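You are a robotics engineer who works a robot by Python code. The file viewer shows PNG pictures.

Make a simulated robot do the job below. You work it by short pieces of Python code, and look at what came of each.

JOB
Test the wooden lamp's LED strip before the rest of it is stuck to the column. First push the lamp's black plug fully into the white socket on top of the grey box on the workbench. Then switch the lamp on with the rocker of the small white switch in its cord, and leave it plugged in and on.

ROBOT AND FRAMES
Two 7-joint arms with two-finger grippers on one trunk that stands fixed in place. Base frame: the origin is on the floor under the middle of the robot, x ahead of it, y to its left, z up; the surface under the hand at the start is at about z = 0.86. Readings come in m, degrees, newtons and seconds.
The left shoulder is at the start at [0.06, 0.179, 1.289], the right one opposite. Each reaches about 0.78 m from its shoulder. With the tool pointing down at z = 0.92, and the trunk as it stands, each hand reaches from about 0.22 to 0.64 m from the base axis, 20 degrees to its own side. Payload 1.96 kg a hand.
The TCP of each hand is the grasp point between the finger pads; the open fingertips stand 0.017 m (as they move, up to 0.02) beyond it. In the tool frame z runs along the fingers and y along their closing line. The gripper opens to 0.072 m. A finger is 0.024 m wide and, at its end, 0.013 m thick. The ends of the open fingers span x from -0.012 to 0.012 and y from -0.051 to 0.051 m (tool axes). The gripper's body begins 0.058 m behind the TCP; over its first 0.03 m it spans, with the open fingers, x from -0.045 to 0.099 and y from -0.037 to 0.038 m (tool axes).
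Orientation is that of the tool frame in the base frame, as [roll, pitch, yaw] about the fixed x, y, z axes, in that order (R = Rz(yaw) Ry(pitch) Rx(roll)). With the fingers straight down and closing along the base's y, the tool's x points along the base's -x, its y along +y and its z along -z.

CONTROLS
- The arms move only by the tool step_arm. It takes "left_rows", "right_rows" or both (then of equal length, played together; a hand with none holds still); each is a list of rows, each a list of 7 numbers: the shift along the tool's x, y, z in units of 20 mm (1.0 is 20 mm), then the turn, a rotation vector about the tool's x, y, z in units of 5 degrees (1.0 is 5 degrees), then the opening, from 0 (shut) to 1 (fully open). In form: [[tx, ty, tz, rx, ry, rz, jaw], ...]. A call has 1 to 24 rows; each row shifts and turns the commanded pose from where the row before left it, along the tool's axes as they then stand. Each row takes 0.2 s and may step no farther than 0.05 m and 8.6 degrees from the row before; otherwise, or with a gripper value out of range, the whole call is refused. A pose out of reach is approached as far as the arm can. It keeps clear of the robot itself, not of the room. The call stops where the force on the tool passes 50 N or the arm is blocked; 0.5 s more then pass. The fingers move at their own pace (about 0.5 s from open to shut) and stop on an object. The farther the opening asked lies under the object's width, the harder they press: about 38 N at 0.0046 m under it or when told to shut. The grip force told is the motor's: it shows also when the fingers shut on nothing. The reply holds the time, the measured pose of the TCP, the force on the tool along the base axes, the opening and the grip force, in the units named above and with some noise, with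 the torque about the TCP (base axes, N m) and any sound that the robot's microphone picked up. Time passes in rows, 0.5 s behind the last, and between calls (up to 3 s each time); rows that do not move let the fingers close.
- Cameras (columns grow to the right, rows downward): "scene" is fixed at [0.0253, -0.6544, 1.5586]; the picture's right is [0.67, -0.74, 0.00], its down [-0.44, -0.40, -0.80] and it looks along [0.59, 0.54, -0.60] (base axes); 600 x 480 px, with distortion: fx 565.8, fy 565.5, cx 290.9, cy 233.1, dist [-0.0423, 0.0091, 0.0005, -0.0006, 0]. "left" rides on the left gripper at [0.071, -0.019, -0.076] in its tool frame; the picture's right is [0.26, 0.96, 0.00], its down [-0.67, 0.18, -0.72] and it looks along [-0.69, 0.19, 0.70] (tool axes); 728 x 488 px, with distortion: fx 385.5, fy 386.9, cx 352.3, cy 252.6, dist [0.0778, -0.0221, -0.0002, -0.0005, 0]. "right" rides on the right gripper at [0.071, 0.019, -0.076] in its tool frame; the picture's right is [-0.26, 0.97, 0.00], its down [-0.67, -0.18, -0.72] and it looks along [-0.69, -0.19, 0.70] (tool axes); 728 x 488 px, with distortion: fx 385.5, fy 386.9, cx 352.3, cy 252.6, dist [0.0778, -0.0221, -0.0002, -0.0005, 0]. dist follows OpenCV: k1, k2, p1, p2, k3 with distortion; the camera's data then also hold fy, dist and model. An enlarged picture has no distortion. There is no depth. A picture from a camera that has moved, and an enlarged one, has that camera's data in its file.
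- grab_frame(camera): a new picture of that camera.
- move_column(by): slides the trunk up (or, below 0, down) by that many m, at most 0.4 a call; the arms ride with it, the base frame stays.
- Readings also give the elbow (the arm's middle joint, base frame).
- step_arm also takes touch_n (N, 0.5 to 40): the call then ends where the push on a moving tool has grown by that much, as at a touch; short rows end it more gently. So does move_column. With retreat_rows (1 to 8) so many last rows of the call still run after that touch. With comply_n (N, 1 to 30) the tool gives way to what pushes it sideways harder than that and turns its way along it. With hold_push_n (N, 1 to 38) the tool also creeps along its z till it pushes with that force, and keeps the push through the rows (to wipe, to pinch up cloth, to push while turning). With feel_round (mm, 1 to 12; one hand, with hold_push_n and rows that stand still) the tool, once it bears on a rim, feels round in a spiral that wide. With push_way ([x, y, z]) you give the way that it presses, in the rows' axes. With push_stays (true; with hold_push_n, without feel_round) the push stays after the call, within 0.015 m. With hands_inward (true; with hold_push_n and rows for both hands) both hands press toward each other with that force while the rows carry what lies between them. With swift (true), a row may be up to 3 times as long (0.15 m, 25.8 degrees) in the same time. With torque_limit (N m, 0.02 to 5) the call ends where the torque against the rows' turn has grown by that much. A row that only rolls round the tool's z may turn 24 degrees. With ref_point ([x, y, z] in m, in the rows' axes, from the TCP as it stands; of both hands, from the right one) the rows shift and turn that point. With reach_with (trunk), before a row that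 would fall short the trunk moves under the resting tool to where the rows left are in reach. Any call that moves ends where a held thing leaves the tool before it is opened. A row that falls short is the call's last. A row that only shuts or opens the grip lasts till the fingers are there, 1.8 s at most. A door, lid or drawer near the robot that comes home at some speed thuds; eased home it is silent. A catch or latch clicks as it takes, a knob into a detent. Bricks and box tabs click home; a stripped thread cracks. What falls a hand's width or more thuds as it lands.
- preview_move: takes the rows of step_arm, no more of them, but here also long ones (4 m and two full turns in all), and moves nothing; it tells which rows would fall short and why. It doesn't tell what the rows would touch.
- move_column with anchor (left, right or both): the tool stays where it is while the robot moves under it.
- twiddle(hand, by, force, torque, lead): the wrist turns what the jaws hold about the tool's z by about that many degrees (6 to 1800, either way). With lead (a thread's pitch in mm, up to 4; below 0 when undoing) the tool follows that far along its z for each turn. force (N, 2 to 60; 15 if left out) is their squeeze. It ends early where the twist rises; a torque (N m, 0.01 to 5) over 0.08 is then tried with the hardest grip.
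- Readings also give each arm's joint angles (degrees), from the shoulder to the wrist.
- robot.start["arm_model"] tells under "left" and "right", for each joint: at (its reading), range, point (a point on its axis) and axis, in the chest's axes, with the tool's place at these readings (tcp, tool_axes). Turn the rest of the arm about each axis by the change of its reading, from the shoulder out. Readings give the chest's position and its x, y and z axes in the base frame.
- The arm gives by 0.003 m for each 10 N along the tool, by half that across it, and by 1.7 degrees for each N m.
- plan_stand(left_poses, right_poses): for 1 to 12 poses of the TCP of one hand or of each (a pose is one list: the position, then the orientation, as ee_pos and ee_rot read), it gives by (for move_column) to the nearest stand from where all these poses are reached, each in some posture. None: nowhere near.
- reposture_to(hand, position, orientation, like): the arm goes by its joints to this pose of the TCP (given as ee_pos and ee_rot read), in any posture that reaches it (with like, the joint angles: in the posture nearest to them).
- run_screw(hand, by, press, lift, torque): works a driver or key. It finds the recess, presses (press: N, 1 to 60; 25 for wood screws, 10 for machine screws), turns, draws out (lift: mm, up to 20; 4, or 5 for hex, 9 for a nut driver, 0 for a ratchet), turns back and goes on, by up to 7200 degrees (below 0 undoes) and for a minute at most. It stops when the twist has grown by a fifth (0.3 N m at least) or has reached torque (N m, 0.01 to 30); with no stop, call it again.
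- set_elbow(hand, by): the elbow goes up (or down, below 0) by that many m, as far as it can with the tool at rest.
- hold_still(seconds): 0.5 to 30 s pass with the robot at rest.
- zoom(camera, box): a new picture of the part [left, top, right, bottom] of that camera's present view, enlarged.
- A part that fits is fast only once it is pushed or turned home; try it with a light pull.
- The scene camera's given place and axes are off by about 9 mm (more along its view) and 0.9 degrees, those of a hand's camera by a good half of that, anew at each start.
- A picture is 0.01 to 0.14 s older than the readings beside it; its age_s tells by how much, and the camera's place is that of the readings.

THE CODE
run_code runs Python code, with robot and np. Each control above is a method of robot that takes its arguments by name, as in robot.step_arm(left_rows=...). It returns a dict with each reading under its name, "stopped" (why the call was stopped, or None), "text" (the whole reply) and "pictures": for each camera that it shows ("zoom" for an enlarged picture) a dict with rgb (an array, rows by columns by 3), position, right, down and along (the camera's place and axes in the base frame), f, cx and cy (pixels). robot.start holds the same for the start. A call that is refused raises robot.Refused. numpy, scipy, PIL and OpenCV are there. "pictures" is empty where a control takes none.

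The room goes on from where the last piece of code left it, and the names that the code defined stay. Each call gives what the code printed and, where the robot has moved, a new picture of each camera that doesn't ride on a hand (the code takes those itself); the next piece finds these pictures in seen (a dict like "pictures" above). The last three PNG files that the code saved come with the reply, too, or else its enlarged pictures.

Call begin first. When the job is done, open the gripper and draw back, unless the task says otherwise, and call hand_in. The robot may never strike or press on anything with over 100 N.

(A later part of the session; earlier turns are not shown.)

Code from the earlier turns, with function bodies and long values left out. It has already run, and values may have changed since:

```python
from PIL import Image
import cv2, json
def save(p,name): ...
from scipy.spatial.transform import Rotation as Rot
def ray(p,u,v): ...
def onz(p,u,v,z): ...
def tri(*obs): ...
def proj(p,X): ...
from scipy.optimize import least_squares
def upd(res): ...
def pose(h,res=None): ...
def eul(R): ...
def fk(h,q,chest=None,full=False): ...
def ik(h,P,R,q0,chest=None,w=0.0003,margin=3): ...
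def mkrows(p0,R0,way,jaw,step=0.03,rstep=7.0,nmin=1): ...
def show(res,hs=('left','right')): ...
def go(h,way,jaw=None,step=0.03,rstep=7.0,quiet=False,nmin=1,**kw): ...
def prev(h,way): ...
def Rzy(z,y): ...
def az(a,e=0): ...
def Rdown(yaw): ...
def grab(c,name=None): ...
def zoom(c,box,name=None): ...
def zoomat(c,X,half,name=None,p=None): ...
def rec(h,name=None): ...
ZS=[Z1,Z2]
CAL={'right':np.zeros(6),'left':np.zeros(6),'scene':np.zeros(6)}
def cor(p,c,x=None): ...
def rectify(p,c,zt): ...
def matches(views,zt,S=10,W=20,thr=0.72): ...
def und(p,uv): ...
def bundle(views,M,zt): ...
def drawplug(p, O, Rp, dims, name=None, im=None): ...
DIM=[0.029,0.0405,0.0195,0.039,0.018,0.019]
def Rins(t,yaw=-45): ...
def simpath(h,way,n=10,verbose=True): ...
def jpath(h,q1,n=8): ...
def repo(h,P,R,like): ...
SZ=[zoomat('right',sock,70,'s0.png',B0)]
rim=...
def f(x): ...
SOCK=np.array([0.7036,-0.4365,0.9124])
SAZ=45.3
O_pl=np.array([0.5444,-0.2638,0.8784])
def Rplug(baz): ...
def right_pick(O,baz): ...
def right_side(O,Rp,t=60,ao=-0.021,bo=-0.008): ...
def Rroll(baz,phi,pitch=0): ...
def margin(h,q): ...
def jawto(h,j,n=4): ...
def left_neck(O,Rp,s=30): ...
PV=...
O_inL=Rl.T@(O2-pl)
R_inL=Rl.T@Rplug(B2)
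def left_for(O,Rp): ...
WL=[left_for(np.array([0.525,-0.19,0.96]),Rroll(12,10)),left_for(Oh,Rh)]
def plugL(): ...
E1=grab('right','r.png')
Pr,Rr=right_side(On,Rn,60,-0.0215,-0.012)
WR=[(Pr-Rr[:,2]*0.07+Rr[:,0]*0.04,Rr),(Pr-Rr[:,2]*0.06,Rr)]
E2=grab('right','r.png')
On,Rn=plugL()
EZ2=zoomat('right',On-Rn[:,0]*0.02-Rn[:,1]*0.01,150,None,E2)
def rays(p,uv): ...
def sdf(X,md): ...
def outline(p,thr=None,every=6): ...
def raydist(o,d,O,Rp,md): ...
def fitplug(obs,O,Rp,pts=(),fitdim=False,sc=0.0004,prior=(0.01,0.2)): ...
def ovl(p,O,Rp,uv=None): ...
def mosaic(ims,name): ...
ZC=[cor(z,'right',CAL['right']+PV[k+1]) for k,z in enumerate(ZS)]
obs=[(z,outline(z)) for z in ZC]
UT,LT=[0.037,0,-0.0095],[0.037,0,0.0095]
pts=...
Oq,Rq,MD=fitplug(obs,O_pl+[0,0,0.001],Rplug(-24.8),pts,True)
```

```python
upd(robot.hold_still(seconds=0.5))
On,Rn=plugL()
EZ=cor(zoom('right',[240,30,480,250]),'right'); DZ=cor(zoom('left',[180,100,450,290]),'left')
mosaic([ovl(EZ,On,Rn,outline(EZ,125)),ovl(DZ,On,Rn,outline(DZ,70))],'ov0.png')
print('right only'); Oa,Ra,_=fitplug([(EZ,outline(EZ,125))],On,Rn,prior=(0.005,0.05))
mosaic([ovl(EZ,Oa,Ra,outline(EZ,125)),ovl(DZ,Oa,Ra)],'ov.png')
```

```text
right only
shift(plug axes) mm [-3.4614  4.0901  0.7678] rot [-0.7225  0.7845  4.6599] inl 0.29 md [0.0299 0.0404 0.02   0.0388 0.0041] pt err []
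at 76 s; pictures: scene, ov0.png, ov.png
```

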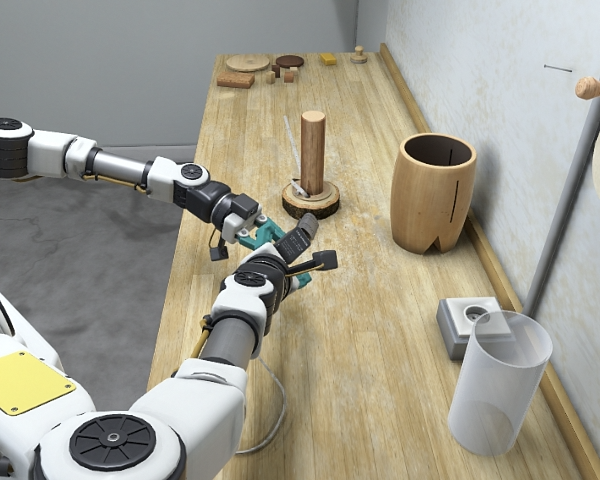

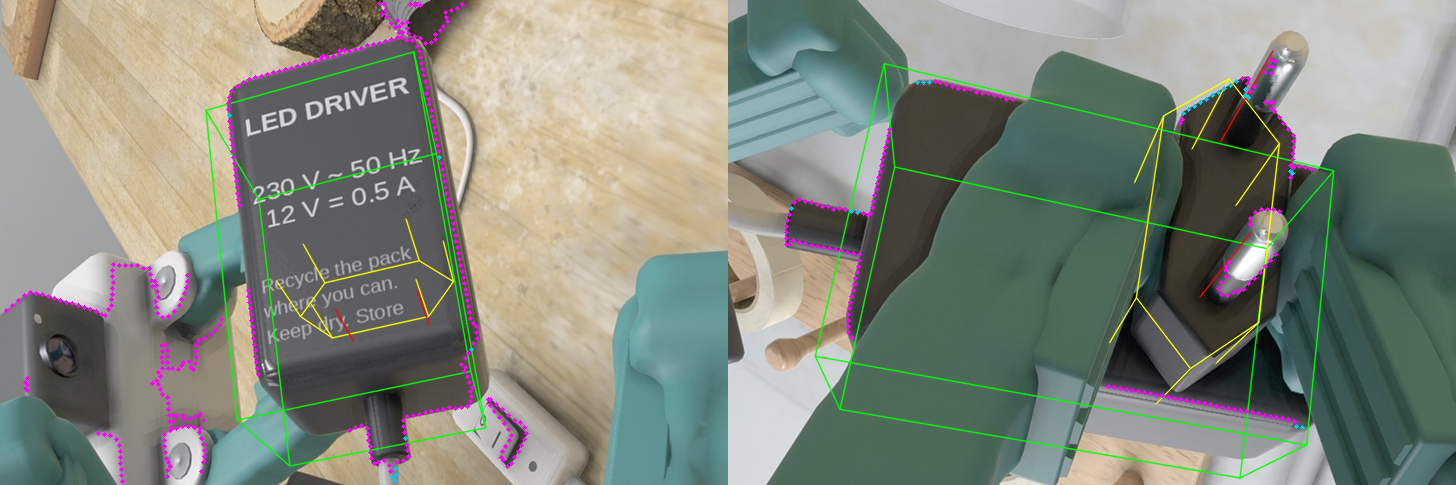

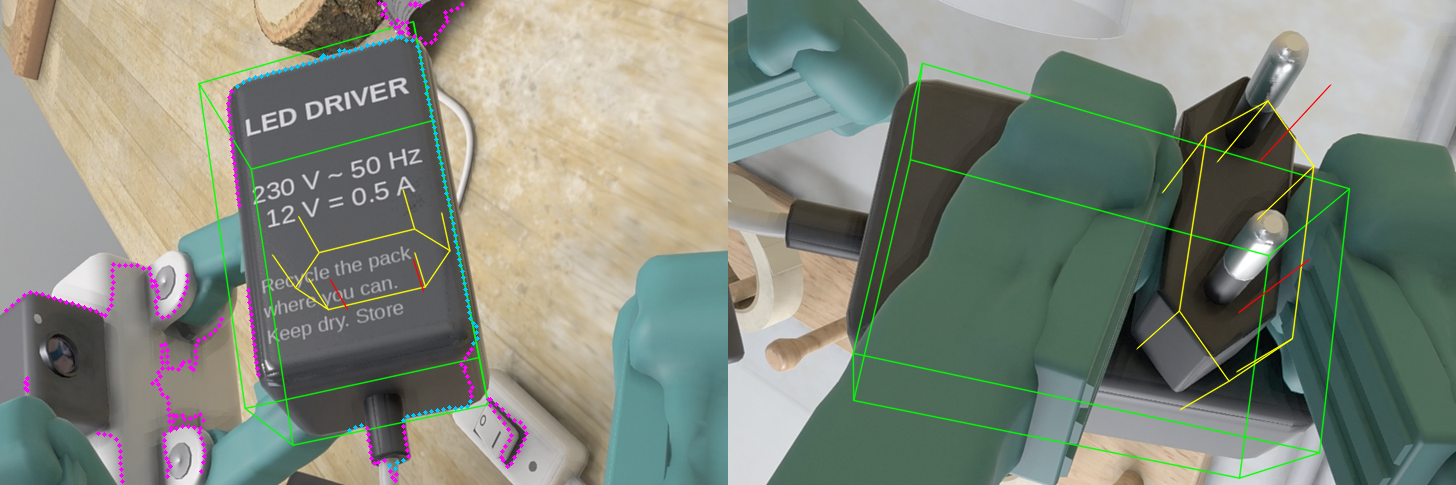

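```python
oE=np.array([(229,100),(235,86),(300,66),(380,42),(415,38),(430,48),(445,130),(465,240),(480,330),(489,385),(480,402),(440,412),(340,433),(305,433),(275,410),(258,385),(247,290),(237,190),(369,440),(405,440)],float)
oD=np.array([(190,80),(240,89),(290,99),(163,125),(143,190),(123,290),(120,325),(420,432),(500,447),(560,456),(90,203),(90,250)],float)
pts=[(DZ,563,44,LT),(DZ,537,229,UT),(DZ,519,78,[0.018,0,0.0176]),(DZ,477,363,[0.018,0,-0.0176]),(DZ,454,392,[0,0,-0.0176])]
print('left only'); Oa,Ra,_=fitplug([(DZ,oD)],On,Rn,pts,prior=(0.005,0.05),sc=0.001)
print('right only'); Ob,Rb,_=fitplug([(EZ,oE)],On,Rn,prior=(0.005,0.05),sc=0.001)
print('both'); Oc,Rc,_=fitplug([(DZ,oD),(EZ,oE)],On,Rn,pts,prior=(0.005,0.05),sc=0.001)
mosaic([ovl(EZ,Ob,Rb,oE),ovl(DZ,Oa,Ra,oD),ovl(EZ,Oc,Rc,oE),ovl(DZ,Oc,Rc,oD)],'ov.png')
```

```text
left only
shift(plug axes) mm [-0.8699  3.1069  1.9468] rot [-0.3931  1.2417 -2.3101] inl 0.38 md [0.0299 0.0404 0.02   0.0388 0.0041] pt err [np.float64(0.5), np.float64(0.1), np.float64(0.5), np.float64(0.5), np.float64(0.5)]
right only
shift(plug axes) mm [-2.0701  3.4332  2.9184] rot [0.369  0.7395 0.4619] inl 0.86 md [0.0299 0.0404 0.02   0.0388 0.0041] pt err []
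both
shift(plug axes) mm [-1.0768  3.1399  2.0957] rot [-0.3581  1.352  -2.2729] inl 0.52 md [0.0299 0.0404 0.02   0.0388 0.0041] pt err [np.float64(0.5), np.float64(0.1), np.float64(0.5), np.float64(0.5), np.float64(0.5)]
at 76 s; pictures: ov.png
```

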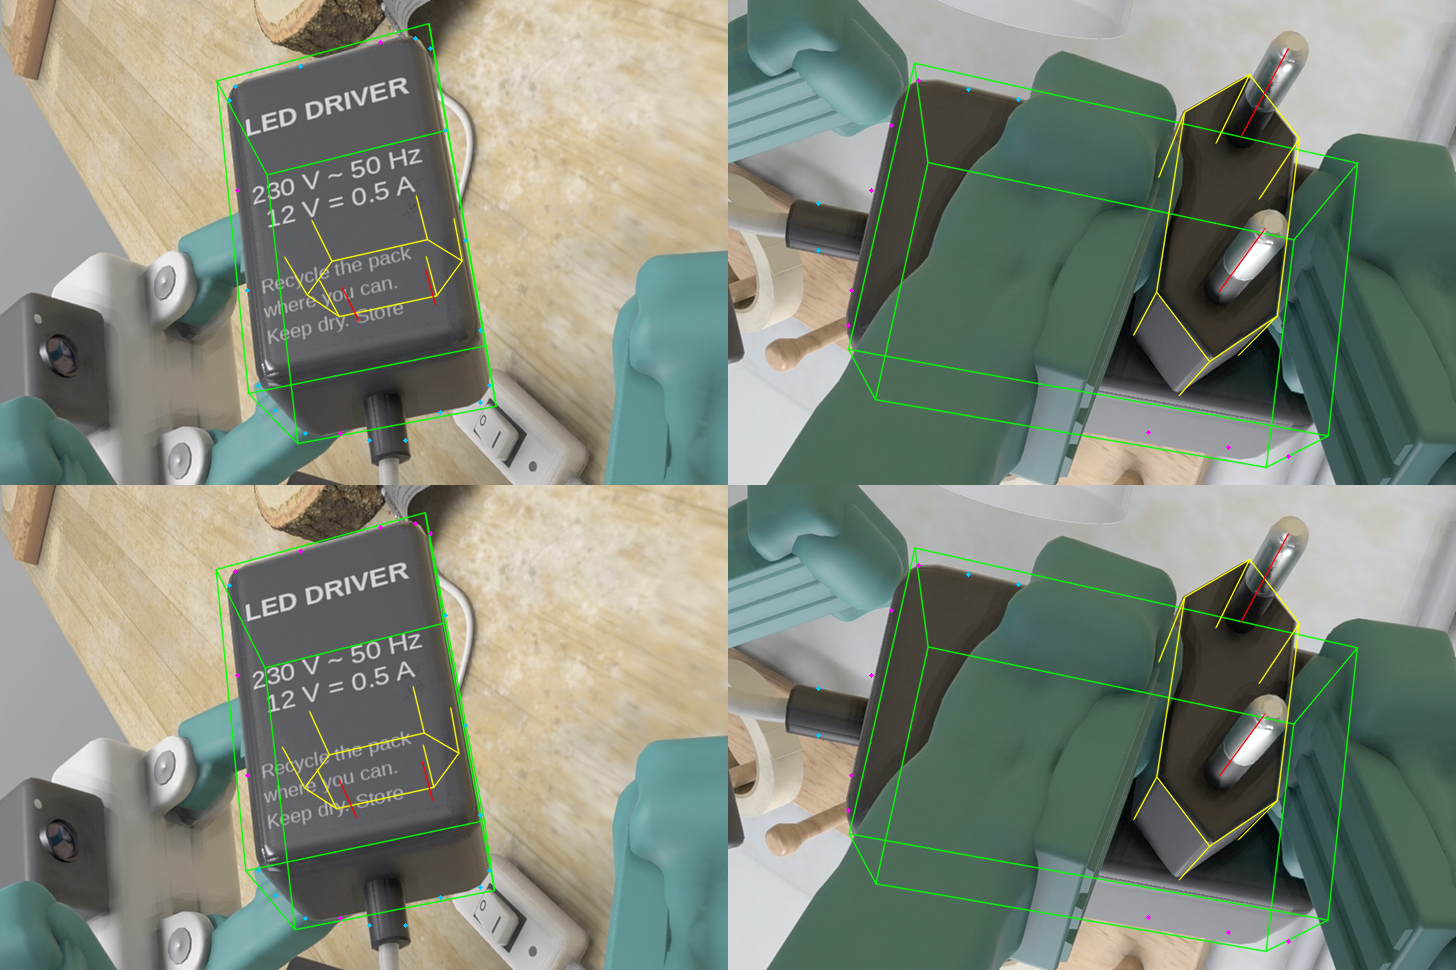

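```python
Og=(Ob+Oc)/2; Rg_=Rn@Rot.from_rotvec(np.radians([0,1.0,-0.5])).as_matrix()
Pr,Rr=right_side(Og,Rg_,60,-0.0215,-0.013)
res=go('right',[(Pr-Rr[:,2]*0.025,Rr),(Pr,Rr)],jaw=0.85,step=0.006,touch_n=4); show(res,('left',)); print(Pr)
E3=grab('right','r.png'); D7=grab('left','l.png')
EZ=cor(zoom('right',[200,90,560,390]),'right'); Image.fromarray(ovl(EZ,Og,Rg_)).save('ov.png')
```

```text
right pos [0.5343, -0.182, 1.014] rot [-116.6, -37.2, -42.3] F [0.4, 0.3, 0.3] T [0.03, 0.02, 0.02] open 0.0615 grip 0.1 q [80.2, 85.4, 70.3, 121.1, 4.2, -9.7, 132.5]
["right joints allow a turn about the tool's z of: [130.0, -360.0]"]
left pos [0.5397, -0.1386, 0.9929] rot [179.8, 74.9, 98.1] F [-0.7, -0.6, -0.5] T [-0.01, 0.01, 0.02] open 0.0137 grip 31.7 q [27.4, 102.5, 79.9, 79.7, -20.6, 26.6, -86.8]
["right joints allow a turn about the tool's z of: [130.0, -360.0]"]
[ 0.5354 -0.1825  1.0142]
at 79 s; pictures: scene, r.png, l.png, ov.png
```

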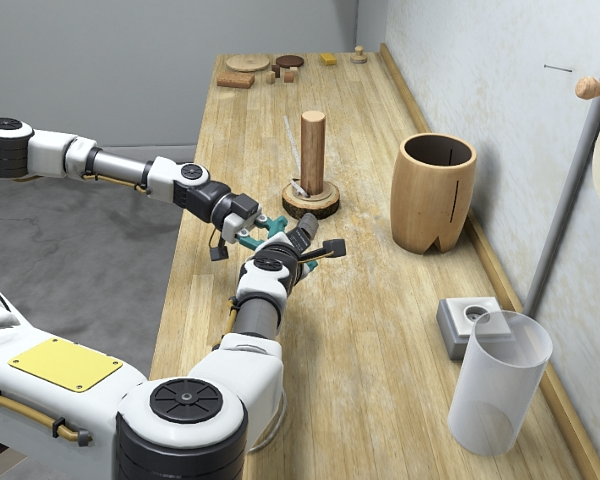

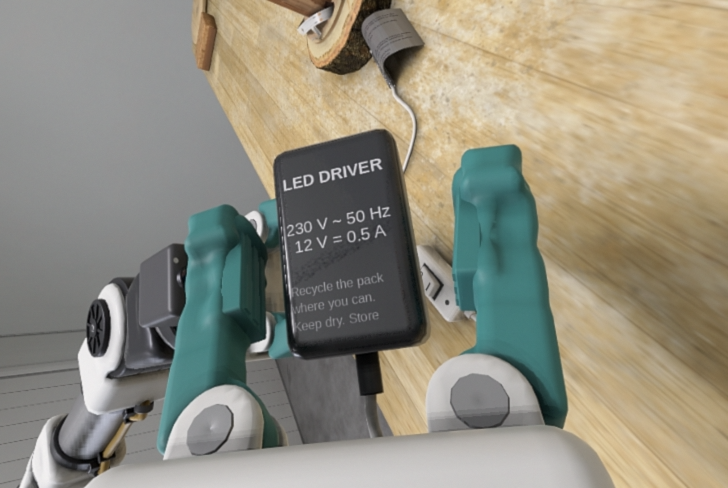

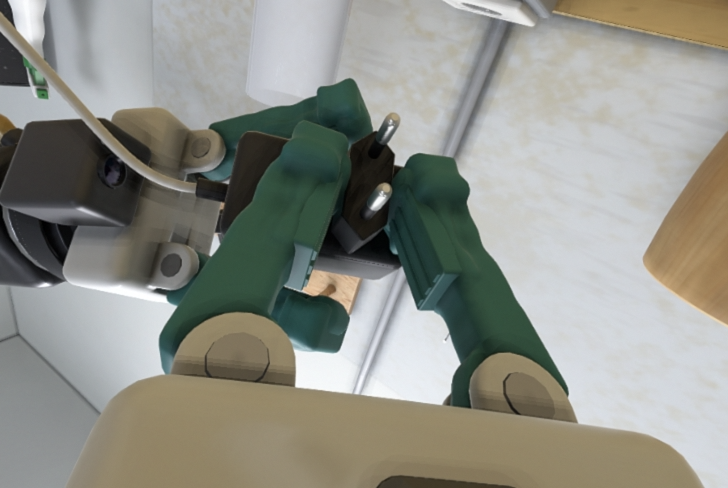

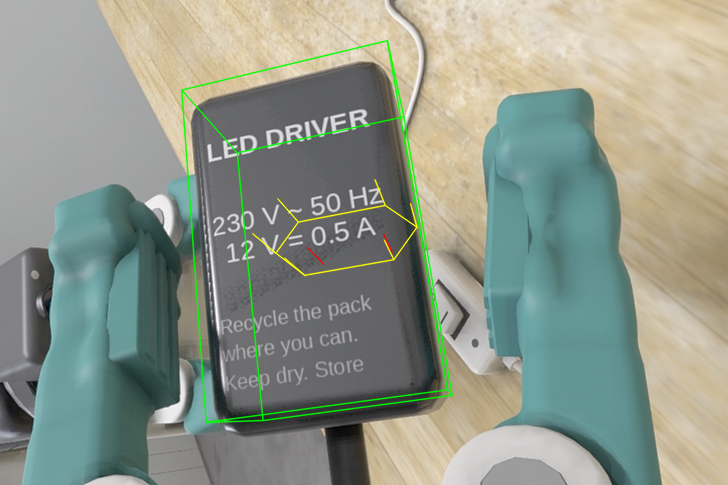

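```python
res=jawto('right',0.62,3); show(res,('left',))
zoom('right',[200,90,560,390],'z0.png')
res=jawto('right',0.35,4); show(res,('left',))
zoom('right',[200,90,560,390],'z1.png'); D8=grab('left','l.png')
```

```text
right pos [0.536, -0.1827, 1.016] rot [-116.5, -37.1, -42.4] F [-0.3, -0.1, -0.6] T [0.01, -0.01, 0.03] open 0.0442 grip 0.1 q [80.1, 85.1, 70.4, 121.0, 4.4, -9.7, 132.6]
["right joints allow a turn about the tool's z of: [130.0, -360.0]"]
left pos [0.5398, -0.1386, 0.9928] rot [179.8, 74.9, 98.1] F [-0.5, -0.1, -0.5] T [0.02, 0.0, -0.03] open 0.0137 grip 31.4 q [27.4, 102.5, 79.9, 79.7, -20.6, 26.6, -86.8]
["right joints allow a turn about the tool's z of: [130.0, -360.0]"]
right pos [0.5358, -0.1823, 1.016] rot [-116.5, -37.0, -42.3] F [0.6, -0.4, 1.1] T [0.05, -0.04, 0.06] open 0.0379 grip 38.2 q [80.2, 85.2, 70.4, 121.1, 4.4, -9.6, 132.6]
["right joints allow a turn about the tool's z of: [130.0, -360.0]"]
left pos [0.5397, -0.1386, 0.9927] rot [179.8, 74.8, 98.1] F [-0.3, -0.1, -2.4] T [0.01, 0.03, -0.06] open 0.0137 grip 32.1 q [27.4, 102.5, 79.8, 79.7, -20.6, 26.6, -86.8]
["right joints allow a turn about the tool's z of: [130.0, -360.0]"]
at 82 s; pictures: scene, z0.png, z1.png, l.png
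```

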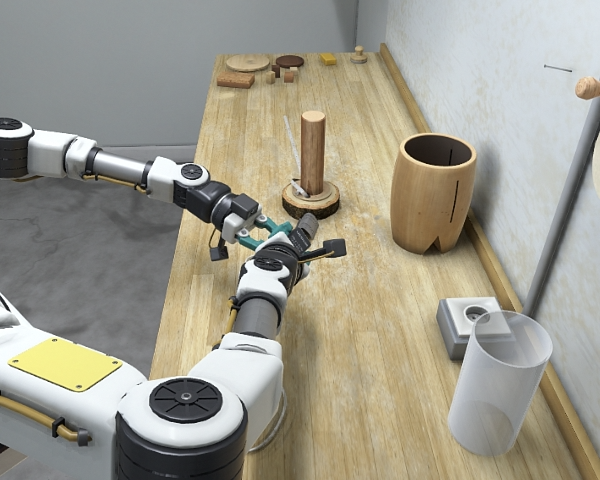

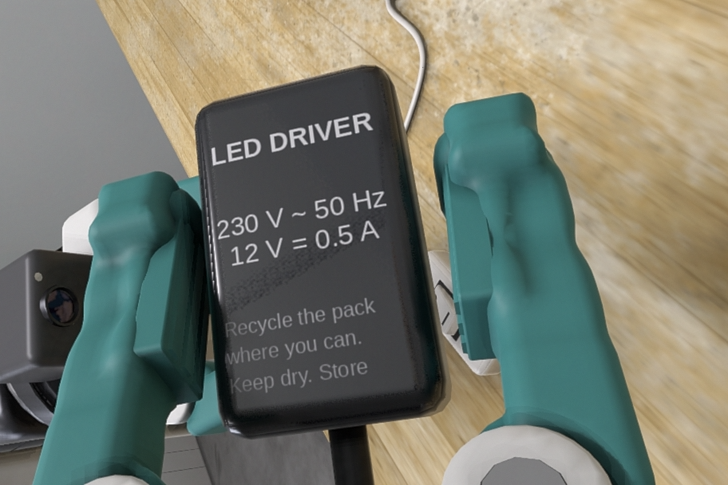

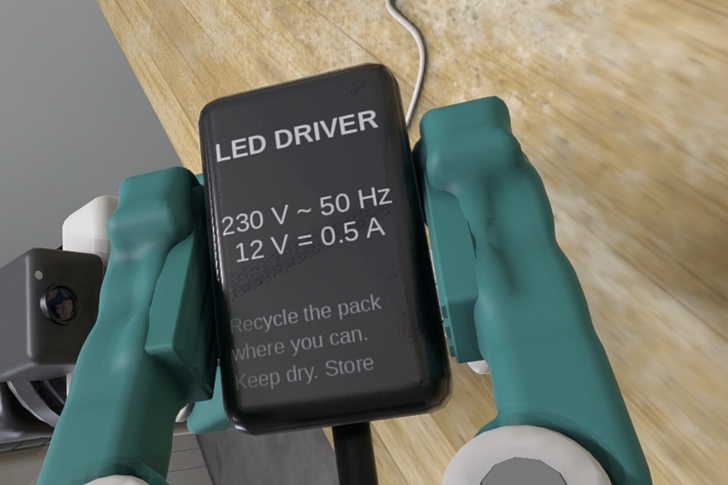

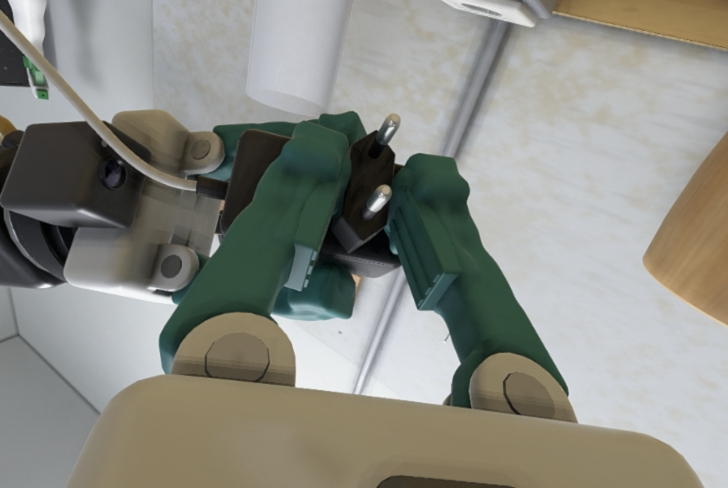

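```python
res=jawto('left',0.5,4); show(res,('right',))
p,R=pose('left')
res=go('left',[(p-R[:,2]*0.07,R)],step=0.01); show(res,('right',))
EZ=cor(zoom('right',[200,90,560,390],'z1.png'),'right'); D9=grab('left','l.png')
DZ=cor(zoomat('left',Og,120,'z2.png',D9),'left')
```

```text
left pos [0.5408, -0.1395, 0.9938] rot [180.0, 74.7, 98.4] F [-0.7, 0.0, 0.0] T [0.0, 0.02, 0.02] open 0.0363 grip 0.0 q [27.4, 102.3, 79.8, 79.7, -20.6, 26.7, -86.6]
["left joints allow a turn about the tool's z of: [100.0, -310.0]"]
right pos [0.5358, -0.1822, 1.0157] rot [-116.5, -37.0, -42.3] F [0.0, 0.9, -1.1] T [-0.02, 0.02, 0.0] open 0.0379 grip 38.1 q [80.2, 85.2, 70.3, 121.1, 4.4, -9.6, 132.6]
["left joints allow a turn about the tool's z of: [100.0, -310.0]"]
left pos [0.5314, -0.0722, 1.0118] rot [179.9, 74.7, 98.3] F [-0.8, 0.2, 0.0] T [-0.02, 0.02, -0.01] open 0.0363 grip 0.0 q [40.5, 100.1, 79.6, 89.6, -22.9, 30.4, -84.4]
["left joints allow a turn about the tool's z of: [110.0, -310.0]"]
right pos [0.5358, -0.1818, 1.0159] rot [-116.5, -37.1, -42.3] F [0.2, 0.8, 0.2] T [-0.02, -0.02, -0.02] open 0.0379 grip 37.7 q [80.2, 84.9, 70.5, 121.1, 4.6, -9.6, 132.7]
["left joints allow a turn about the tool's z of: [110.0, -310.0]"]
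at 86 s; pictures: scene, z1.png, l.png, z2.png
```

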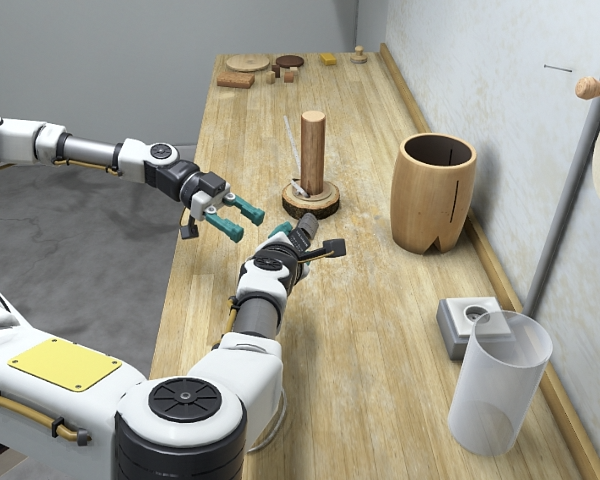

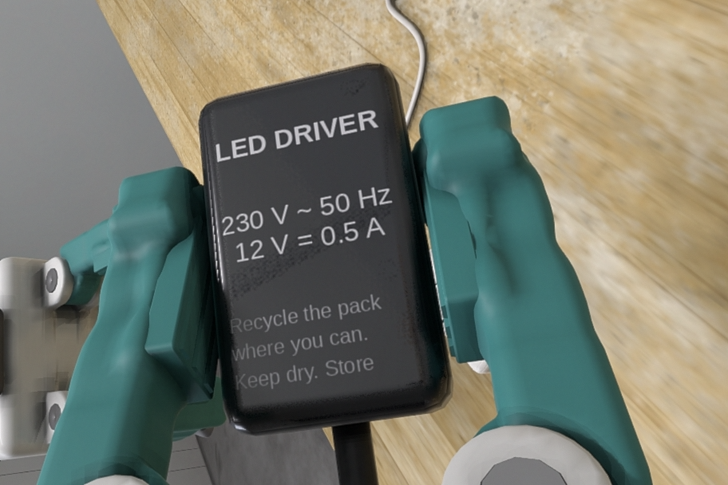

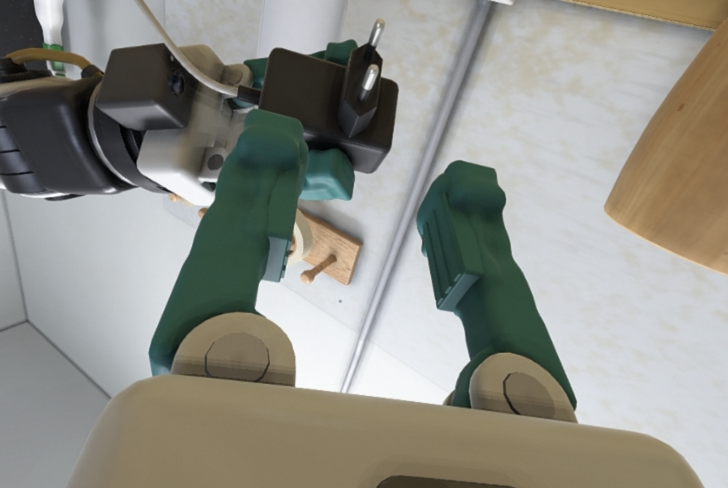

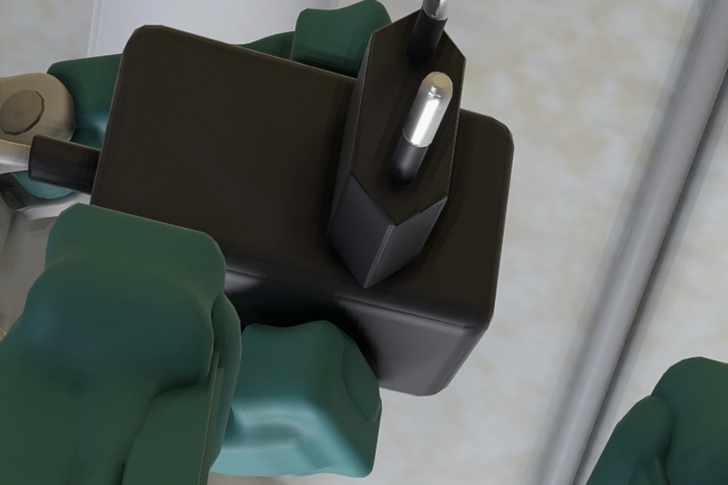

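```python
oE=np.array([(200,112),(207,101),(260,87),(330,72),(370,64),(388,67),(399,82),(412,160),(425,240),(442,330),(451,390),(446,405),(432,412),(380,420),(300,429),(250,434),(233,427),(224,405),(215,320),(207,200),(335,450),(373,450)],float)
oD=np.array([(137,29),(160,25),(250,50),(340,75),(122,55),(108,130),(95,190),(490,117),(510,130),(514,150),(503,230),(493,315),(470,355),(445,388),(425,395),(390,389),(60,140),(60,186)],float)
pts=[(DZ,437,84,UT),(DZ,390,224,[0.018,0,-0.0176]),(DZ,366,288,[0,0,-0.0176]),(DZ,350,174,[0.018,-0.00685,-0.0108]),(DZ,447,198,[0.018,0.00685,-0.0108]),(DZ,372,33,[0.018,-0.00685,0.0108]),(DZ,466,60,[0.018,0.00685,0.0108])]
pr,Rr=pose('right')
for nm,ob,pt in [('left',[(DZ,oD)],pts),('right',[(EZ,oE)],[]),('both',[(DZ,oD),(EZ,oE)],pts)]:
    print(nm); Oc,Rc,_=fitplug(ob,Og,Rg_,pt,prior=(0.005,0.05),sc=0.001)
    print(' O in tool',Rr.T@(Oc-pr)*1000,' tips in tool',Rr.T@(Oc+Rc[:,0]*0.037-pr)*1000,' a in tool',Rr.T@Rc[:,0],'c in tool',Rr.T@Rc[:,2], 'TCP in plug',Rc.T@(pr-Oc)*1000)
mosaic([ovl(EZ,Oc,Rc,oE),ovl(DZ,Oc,Rc,oD)],'ov.png')
O_inR=Rr.T@(Oc-pr); R_inR=Rr.T@Rc
```

```text
left
shift(plug axes) mm [-0.5036 -1.0727  1.2439] rot [-0.2278  1.4842 -0.7941] inl 0.63 md [0.0299 0.0404 0.02   0.0388 0.0041] pt err [np.float64(0.2), np.float64(0.5), np.float64(0.3), np.float64(0.5), np.float64(0.4), np.float64(0.1), np.float64(0.1)]
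 O in tool [-13.1101   2.8436  20.7645]  tips in tool [-45.3759   1.7851  38.8421]  a in tool [-0.872  -0.0286  0.4886] c in tool [-0.0231  0.9996  0.0173] TCP in plug [-21.4965 -11.6937  -3.5049]
right
shift(plug axes) mm [ 0.8543 -0.6146 -0.0374] rot [-0.6243  0.9736 -0.1189] inl 0.7 md [0.0299 0.0404 0.02   0.0388 0.0041] pt err []
 O in tool [-14.0527   1.5588  21.8399]  tips in tool [-46.1109   0.8294  40.2991]  a in tool [-0.8664 -0.0197  0.4989] c in tool [-0.0118  0.9997  0.019 ] TCP in plug [-23.0409 -11.8924  -2.1391]
both
shift(plug axes) mm [-0.2173 -1.1126  1.0114] rot [-0.2059  1.4434 -0.8153] inl 0.66 md [0.0299 0.0404 0.02   0.0388 0.0041] pt err [np.float64(0.2), np.float64(0.5), np.float64(0.4), np.float64(0.5), np.float64(0.4), np.float64(0.1), np.float64(0.1)]
 O in tool [-13.3774   2.6102  20.8732]  tips in tool [-45.6504   1.578   38.9394]  a in tool [-0.8722 -0.0279  0.4883] c in tool [-0.0227  0.9996  0.0166] TCP in plug [-21.7874 -11.668   -3.2596]
at 86 s; pictures: ov.png
```

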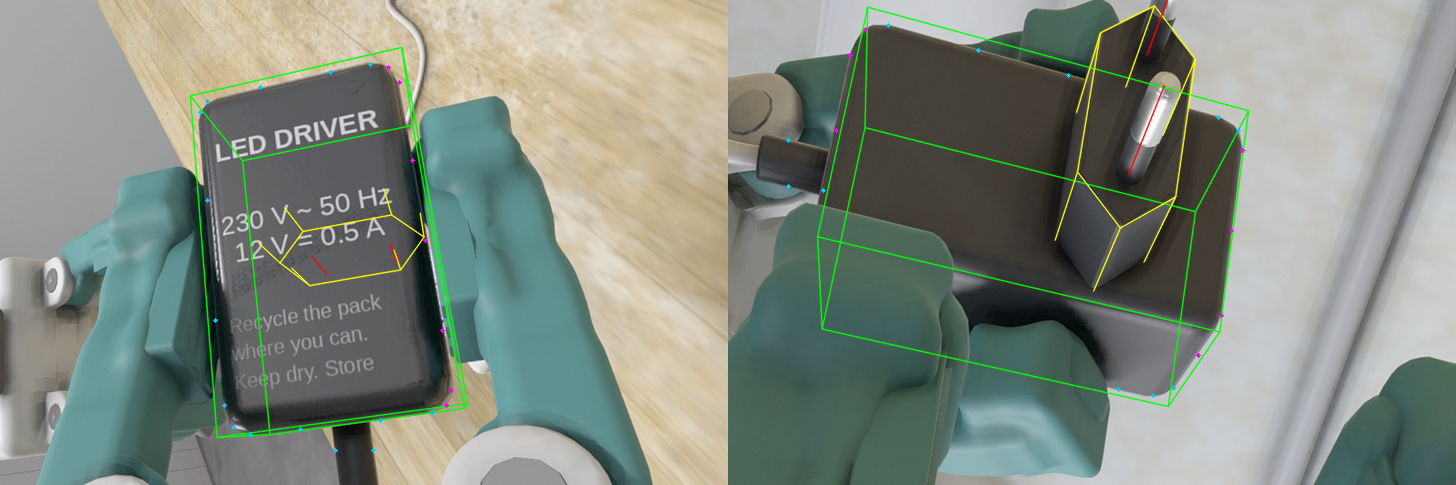

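```python
O_inR=np.array([-0.0138,0.0014,0.0214]); a_=np.array([-0.868,-0.018,0.496]); a_/=np.linalg.norm(a_); c_=np.array([-0.012,1,0.015]); c_-=a_*(a_@c_); c_/=np.linalg.norm(c_)
R_inR=np.stack([a_,np.cross(c_,a_),c_],1)
def right_for(O,Rp):
    R=Rp@R_inR.T; return np.array(O)-R@O_inR,R
def plugR():
    p,R=pose('right'); return p+R@O_inR,R@R_inR
# socket re-triangulated with the latest calibration
SC=[cor(z,'right',CAL['right']+PV[6+k]) for k,z in enumerate(SZ)]
h1,e=tri((SC[1],363,339),(SC[2],356,330),(SC[3],354,349)); h2,e=tri((SC[1],481.5,312),(SC[2],481,307),(SC[3],479.5,311))
s=least_squares(lambda x:[np.linalg.norm(onz(SC[k],u,v,x[2])[:2]-x[:2])-x[3] for k in rim for u,v in rim[k]],[*SOCK,0.022],x_scale=0.001); print('rim',s.x,h1,h2,np.degrees(np.arctan2(*(h1-h2)[1::-1])))
SOCK=s.x[:3]
R_in=Rroll(SAZ-90,90)
WR=[right_for([0.575,-0.23,1.02],Rroll(-8,75)),right_for([0.63,-0.33,1.02],Rroll(-35,90)),right_for(SOCK+[0,0,0.075],R_in)]
simpath('right',WR,n=6); prev('right',WR)
```

```text
rim [ 0.7033 -0.4357  0.9146  0.0227] [ 0.7099 -0.4288  0.8974] [ 0.6967 -0.4423  0.8971] 45.55925278503692
[ 77.  75.  70. 122.   8. -19. 132.] 0.0 0.0 elbow [ 0.15 -0.43  1.24] wrist [ 0.39 -0.26  1.11]
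[ 72.  66.  68. 123.  14. -28. 131.] 0.0 0.0 elbow [ 0.17 -0.41  1.28] wrist [ 0.39 -0.25  1.12]
[ 67.  59.  65. 122.  20. -37. 127.] 0.0 0.0 elbow [ 0.18 -0.38  1.31] wrist [ 0.4  -0.23  1.13]
[ 60.  56.  61. 116.  30. -43. 124.] 0.0 0.0 elbow [ 0.2  -0.37  1.31] wrist [ 0.42 -0.23  1.14]
[ 54.  56.  58. 108.  39. -49. 119.] 0.0 0.0 elbow [ 0.22 -0.35  1.31] wrist [ 0.45 -0.23  1.14]
[ 47.  59.  54.  99.  47. -55. 113.] 0.0 0.0 elbow [ 0.24 -0.34  1.3 ] wrist [ 0.49 -0.23  1.14]
[ 45.  64.  52.  88.  48. -53. 109.] 0.0 0.0 elbow [ 0.26 -0.34  1.28] wrist [ 0.52 -0.25  1.13]
[ 42.  69.  50.  75.  50. -50. 104.] 0.0 0.0 elbow [ 0.27 -0.33  1.25] wrist [ 0.55 -0.28  1.12]
[ 38.  77.  49.  58.  54. -47.  96.] 0.0 0.0 elbow [ 0.29 -0.32  1.22] wrist [ 0.58 -0.31  1.11]
9 every row is in reach
at 86 s; pictures: scene
```

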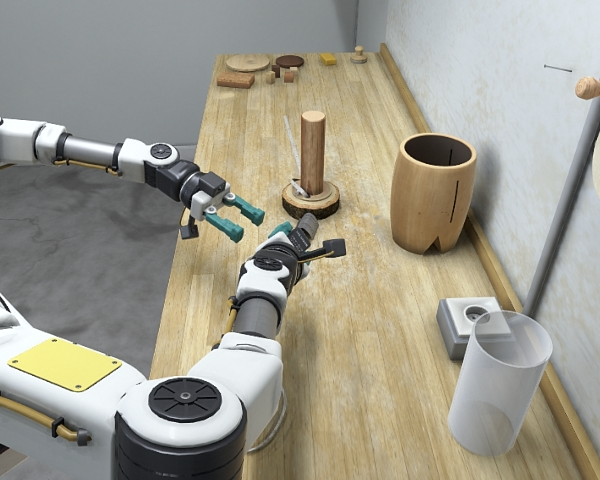

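```python
p,R=pose('left')
res=go('left',[(p-R[:,2]*0.03+[0,0,0.02],R)],step=0.015,jaw=1.0)
res=go('right',WR[:2],step=0.012,rstep=3.5)
E=grab('right','r.png'); D=grab('left','l.png')
```

```text
left pos [0.5268, -0.0432, 1.0404] rot [178.9, 75.0, 97.3] F [0.0, -0.3, -0.1] T [0.02, -0.01, 0.0] open 0.0721 grip 0.0 q [46.1, 96.8, 80.9, 94.0, -21.9, 32.5, -82.8]
["left joints allow a turn about the tool's z of: [110.0, -310.0]"]
right pos [0.6191, -0.3213, 1.0444] rot [178.1, -60.4, -33.8] F [-0.7, 0.2, 0.0] T [0.04, -0.01, 0.0] open 0.0379 grip 38.1 q [45.0, 55.2, 50.1, 99.9, 48.2, -53.4, 116.6]
["right joints allow a turn about the tool's z of: [120.0, -360.0]"]
at 91 s; pictures: scene, r.png, l.png
```

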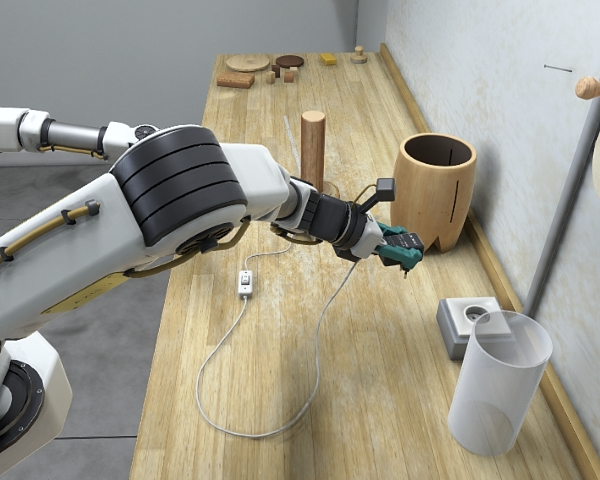

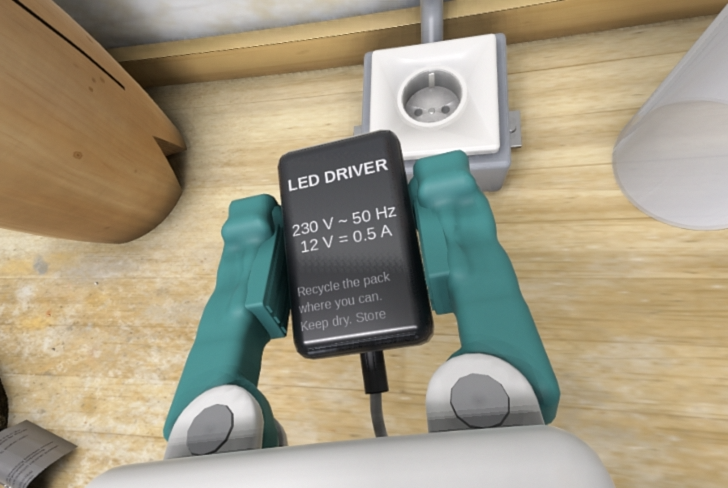

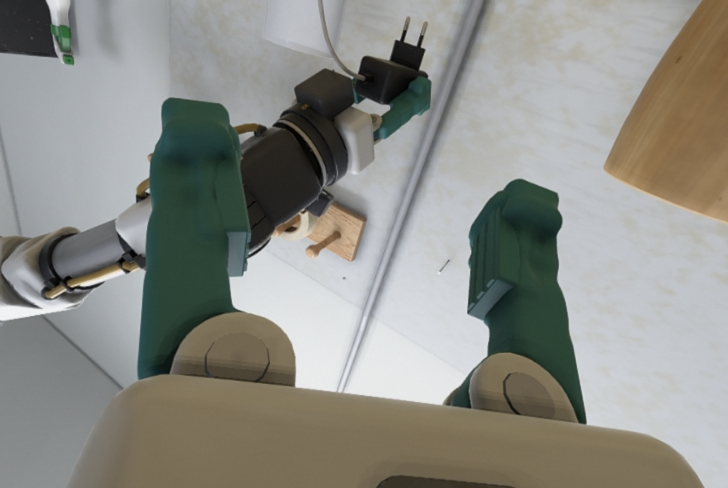

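```python
res=go('right',[right_for(SOCK+[0,0,0.075],R_in),right_for(SOCK+[0,0,0.05],R_in)],step=0.01,rstep=3)
WL=[([0.575,-0.13,1.02],Rzy(az(-75,-45),az(15)))]
simpath('left',WL,n=4)
res=go('left',WL,step=0.015,rstep=4)
upd(robot.hold_still(seconds=0.5))
D=grab('left','l.png')
LZ1=cor(zoomat('left',SOCK+[0,0,0.025],62,'z1.png',D),'left')
SZ1=cor(zoomat('scene',SOCK+[0,0,0.025],55,'z2.png'),'scene')
print(plugR())
```

```text
right pos [0.6978, -0.4248, 0.9861] rot [178.4, -60.1, -43.7] F [-0.6, -0.6, -0.3] T [0.02, 0.0, -0.02] open 0.0379 grip 38.1 q [34.9, 77.5, 43.1, 57.2, 54.8, -44.6, 101.4]
["right joints allow a turn about the tool's z of: [110.0, -280.0]"]
[ 32.  81.  72.  87. -23.  27. -67.] 0.0 0.0 elbow [0.31 0.29 1.21] wrist [0.52 0.07 1.12]
[ 12.  71.  59.  72. -25.  32. -50.] 0.0 0.0 elbow [0.32 0.2  1.25] wrist [ 0.54 -0.    1.15]
left pos [0.5752, -0.1317, 1.0196] rot [-179.5, 44.9, 105.2] F [-0.2, 0.0, -0.7] T [-0.01, -0.03, 0.0] open 0.0721 grip 0.0 q [11.9, 70.5, 58.7, 72.3, -23.9, 31.8, -50.6]
["left joints allow a turn about the tool's z of: [140.0, -270.0]"]
(array([ 0.7052, -0.436 ,  0.9649]), array([[ 0.0011,  0.711 , -0.7032],
       [ 0.0047, -0.7032, -0.711 ],
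       [-1.    , -0.0025, -0.0041]]))
at 98 s; pictures: scene, l.png, z1.png, z2.png
```

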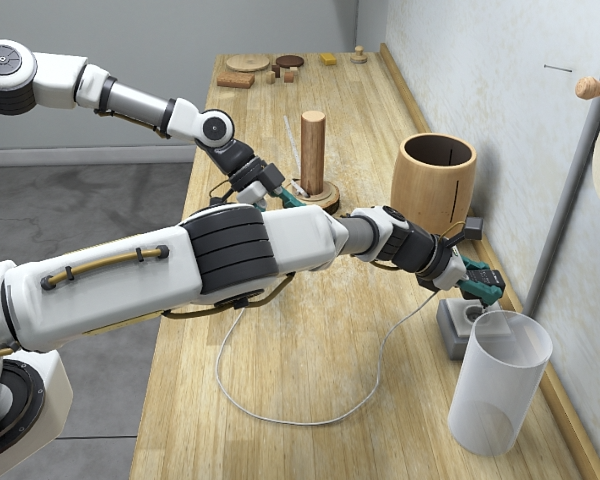

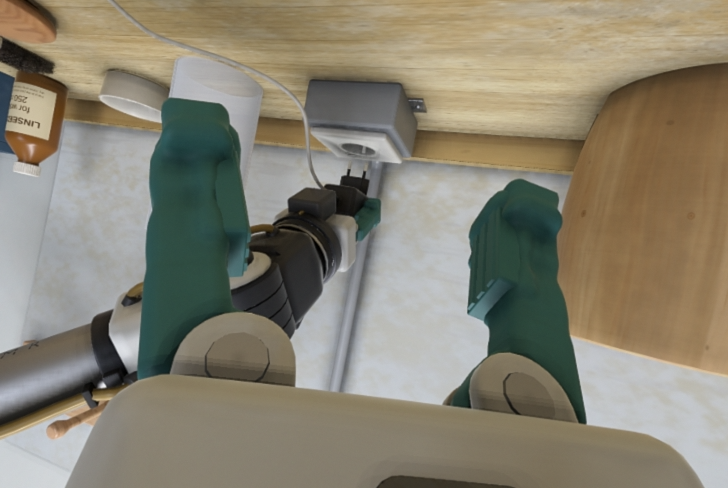

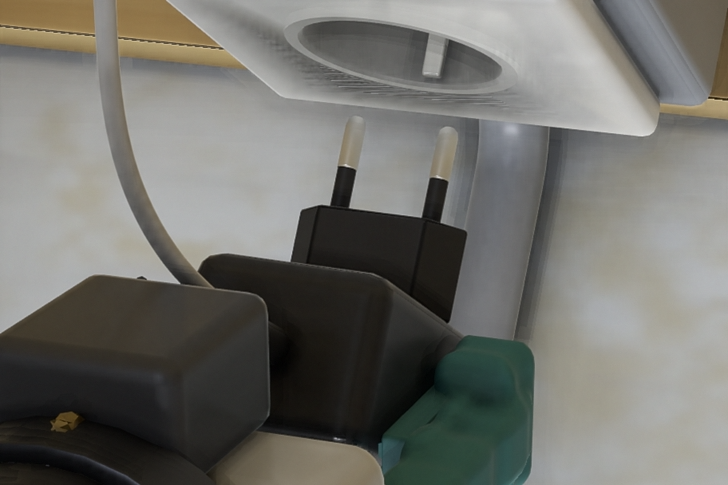

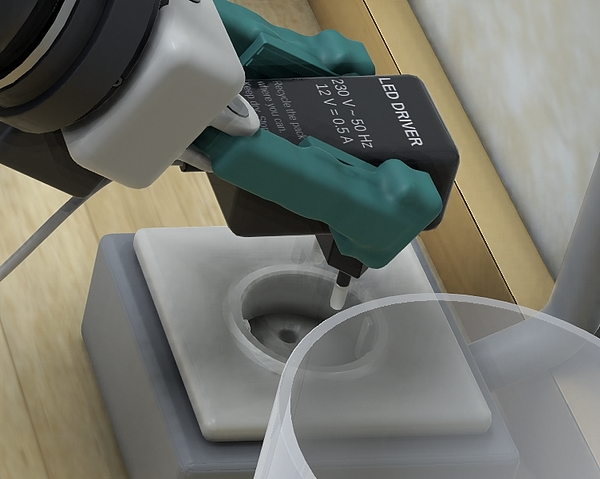

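```python
def drawsock(im,p):
    th=np.linspace(0,2*np.pi,60)
    for r_,z_,ctr in [(0.0227,0,np.zeros(3)),(0.0029,-0.0175,az(SAZ)*0.0095),(0.0029,-0.0175,-az(SAZ)*0.0095)]:
        uv=proj(p,SOCK+ctr+np.stack([r_*np.cos(th),r_*np.sin(th),np.full(60,z_)],1))
        cv2.polylines(im,[(uv*16).astype(np.int32)],True,(0,128,255),1,cv2.LINE_AA,4)
    return im
def aim(p,du,dv):
    q=dict(p); q['cx']=p['cx']+du; q['cy']=p['cy']+dv; return q
On,Rn=plugR()
mosaic([drawsock(ovl(LZ1,On,Rn),LZ1),drawsock(ovl(SZ1,On,Rn),SZ1)],'ov.png')
print(proj(LZ1,[SOCK,On+Rn@UT,On+Rn@LT]),proj(SZ1,[SOCK,On+Rn@UT,On+Rn@LT,SOCK+az(SAZ)*0.0095-[0,0,0.0175]]))
```

```text
[[404.4507  68.2508]
 [446.2588 144.83  ]
 [353.9844 134.1461]] [[303.8616 312.0702]
 [306.5175 254.5021]
 [326.1653 299.5495]
 [283.1621 330.9428]]
at 98 s; pictures: ov.png
```

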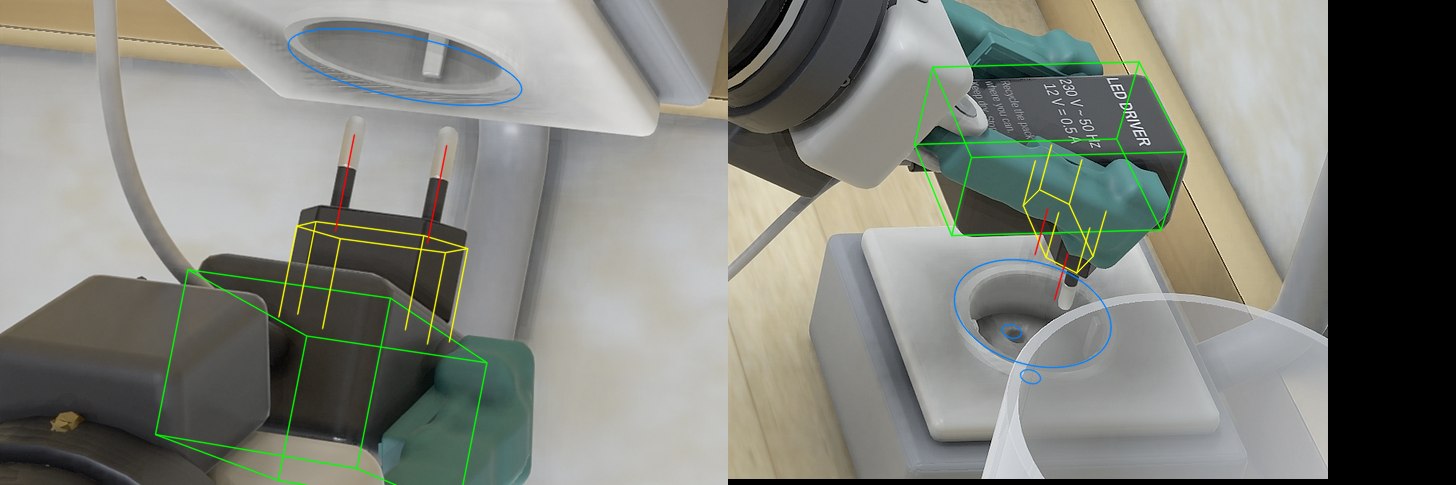

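```python
Lc=aim(LZ1,-4.5,-11.5); Sc=aim(SZ1,4.7,5.5)
t,e=tri((Lc,356,117),(Sc,336,309)); print('near pin',t,e,'model',On+Rn@LT, (t-On-Rn@LT)*1000)
corr=t-On-Rn@LT
O_inR=O_inR+pose('right')[1].T@corr
def rel():
    O,R=plugR(); tips=O+R[:,0]*0.037-SOCK
    print('tips rel socket (b,c,z) mm',np.round([tips@az(SAZ-90)*1000,tips@az(SAZ)*1000,tips[2]*1000],1),'rot err',np.degrees(Rot.from_matrix(R@R_in.T).as_rotvec()).round(2))
rel()
res=go('right',[right_for(SOCK+[0,0,0.045],R_in)],step=0.004); upd(robot.hold_still(seconds=0.5)); rel()
res=go('right',[right_for(SOCK+[0,0,0.032],R_in)],step=0.003,touch_n=4); upd(robot.hold_still(seconds=0.5)); rel()
def sideviews(name='ov.png'):
    LZ=cor(zoomat('left',SOCK+[0,0,0.015],62),'left'); SZ_=cor(zoomat('scene',SOCK+[0,0,0.015],52),'scene')
    Lc=aim(LZ,-4.5,-11.5); Sc=aim(SZ_,5,5.8); On,Rn=plugR()
    g=lambda p:((p['rgb']/255.)**0.7*255).astype(np.uint8)
    mosaic([g(Lc),g(Sc),drawsock(ovl(Lc,On,Rn),Lc),drawsock(ovl(Sc,On,Rn),Sc)],name); return Lc,Sc
Lc,Sc=sideviews()
```

```text
near pin [ 0.7002 -0.4438  0.926 ] [0.1, 0.1] model [ 0.6986 -0.4426  0.9279] [ 1.5883 -1.2519 -1.8043]
tips rel socket (b,c,z) mm [ 3.5  1.5 11.5] rot err [ 0.27 -0.06  0.02]
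right pos [0.6946, -0.4244, 0.9824] rot [178.4, -60.1, -43.7] F [0.2, -0.6, -0.7] T [-0.02, 0.0, -0.02] open 0.0379 grip 37.5 q [35.3, 77.0, 42.9, 59.1, 53.7, -45.1, 103.1]
["right joints allow a turn about the tool's z of: [110.0, -280.0]"]
tips rel socket (b,c,z) mm [-0.5  0.5  6.4] rot err [ 0.27 -0.06  0.02]
right pos [0.6943, -0.425, 0.9721] rot [177.4, -60.5, -42.8] F [-0.5, 0.6, -0.4] T [-0.05, -0.01, 0.01] open 0.0379 grip 37.7 q [34.6, 78.7, 42.0, 57.8, 52.3, -45.0, 104.1]
["right joints allow a turn about the tool's z of: [110.0, -280.0]"]
tips rel socket (b,c,z) mm [ 0.  -0.6 -3.7] rot err [-0.37 -0.01  0.05]
at 102 s; pictures: scene, ov.png
```

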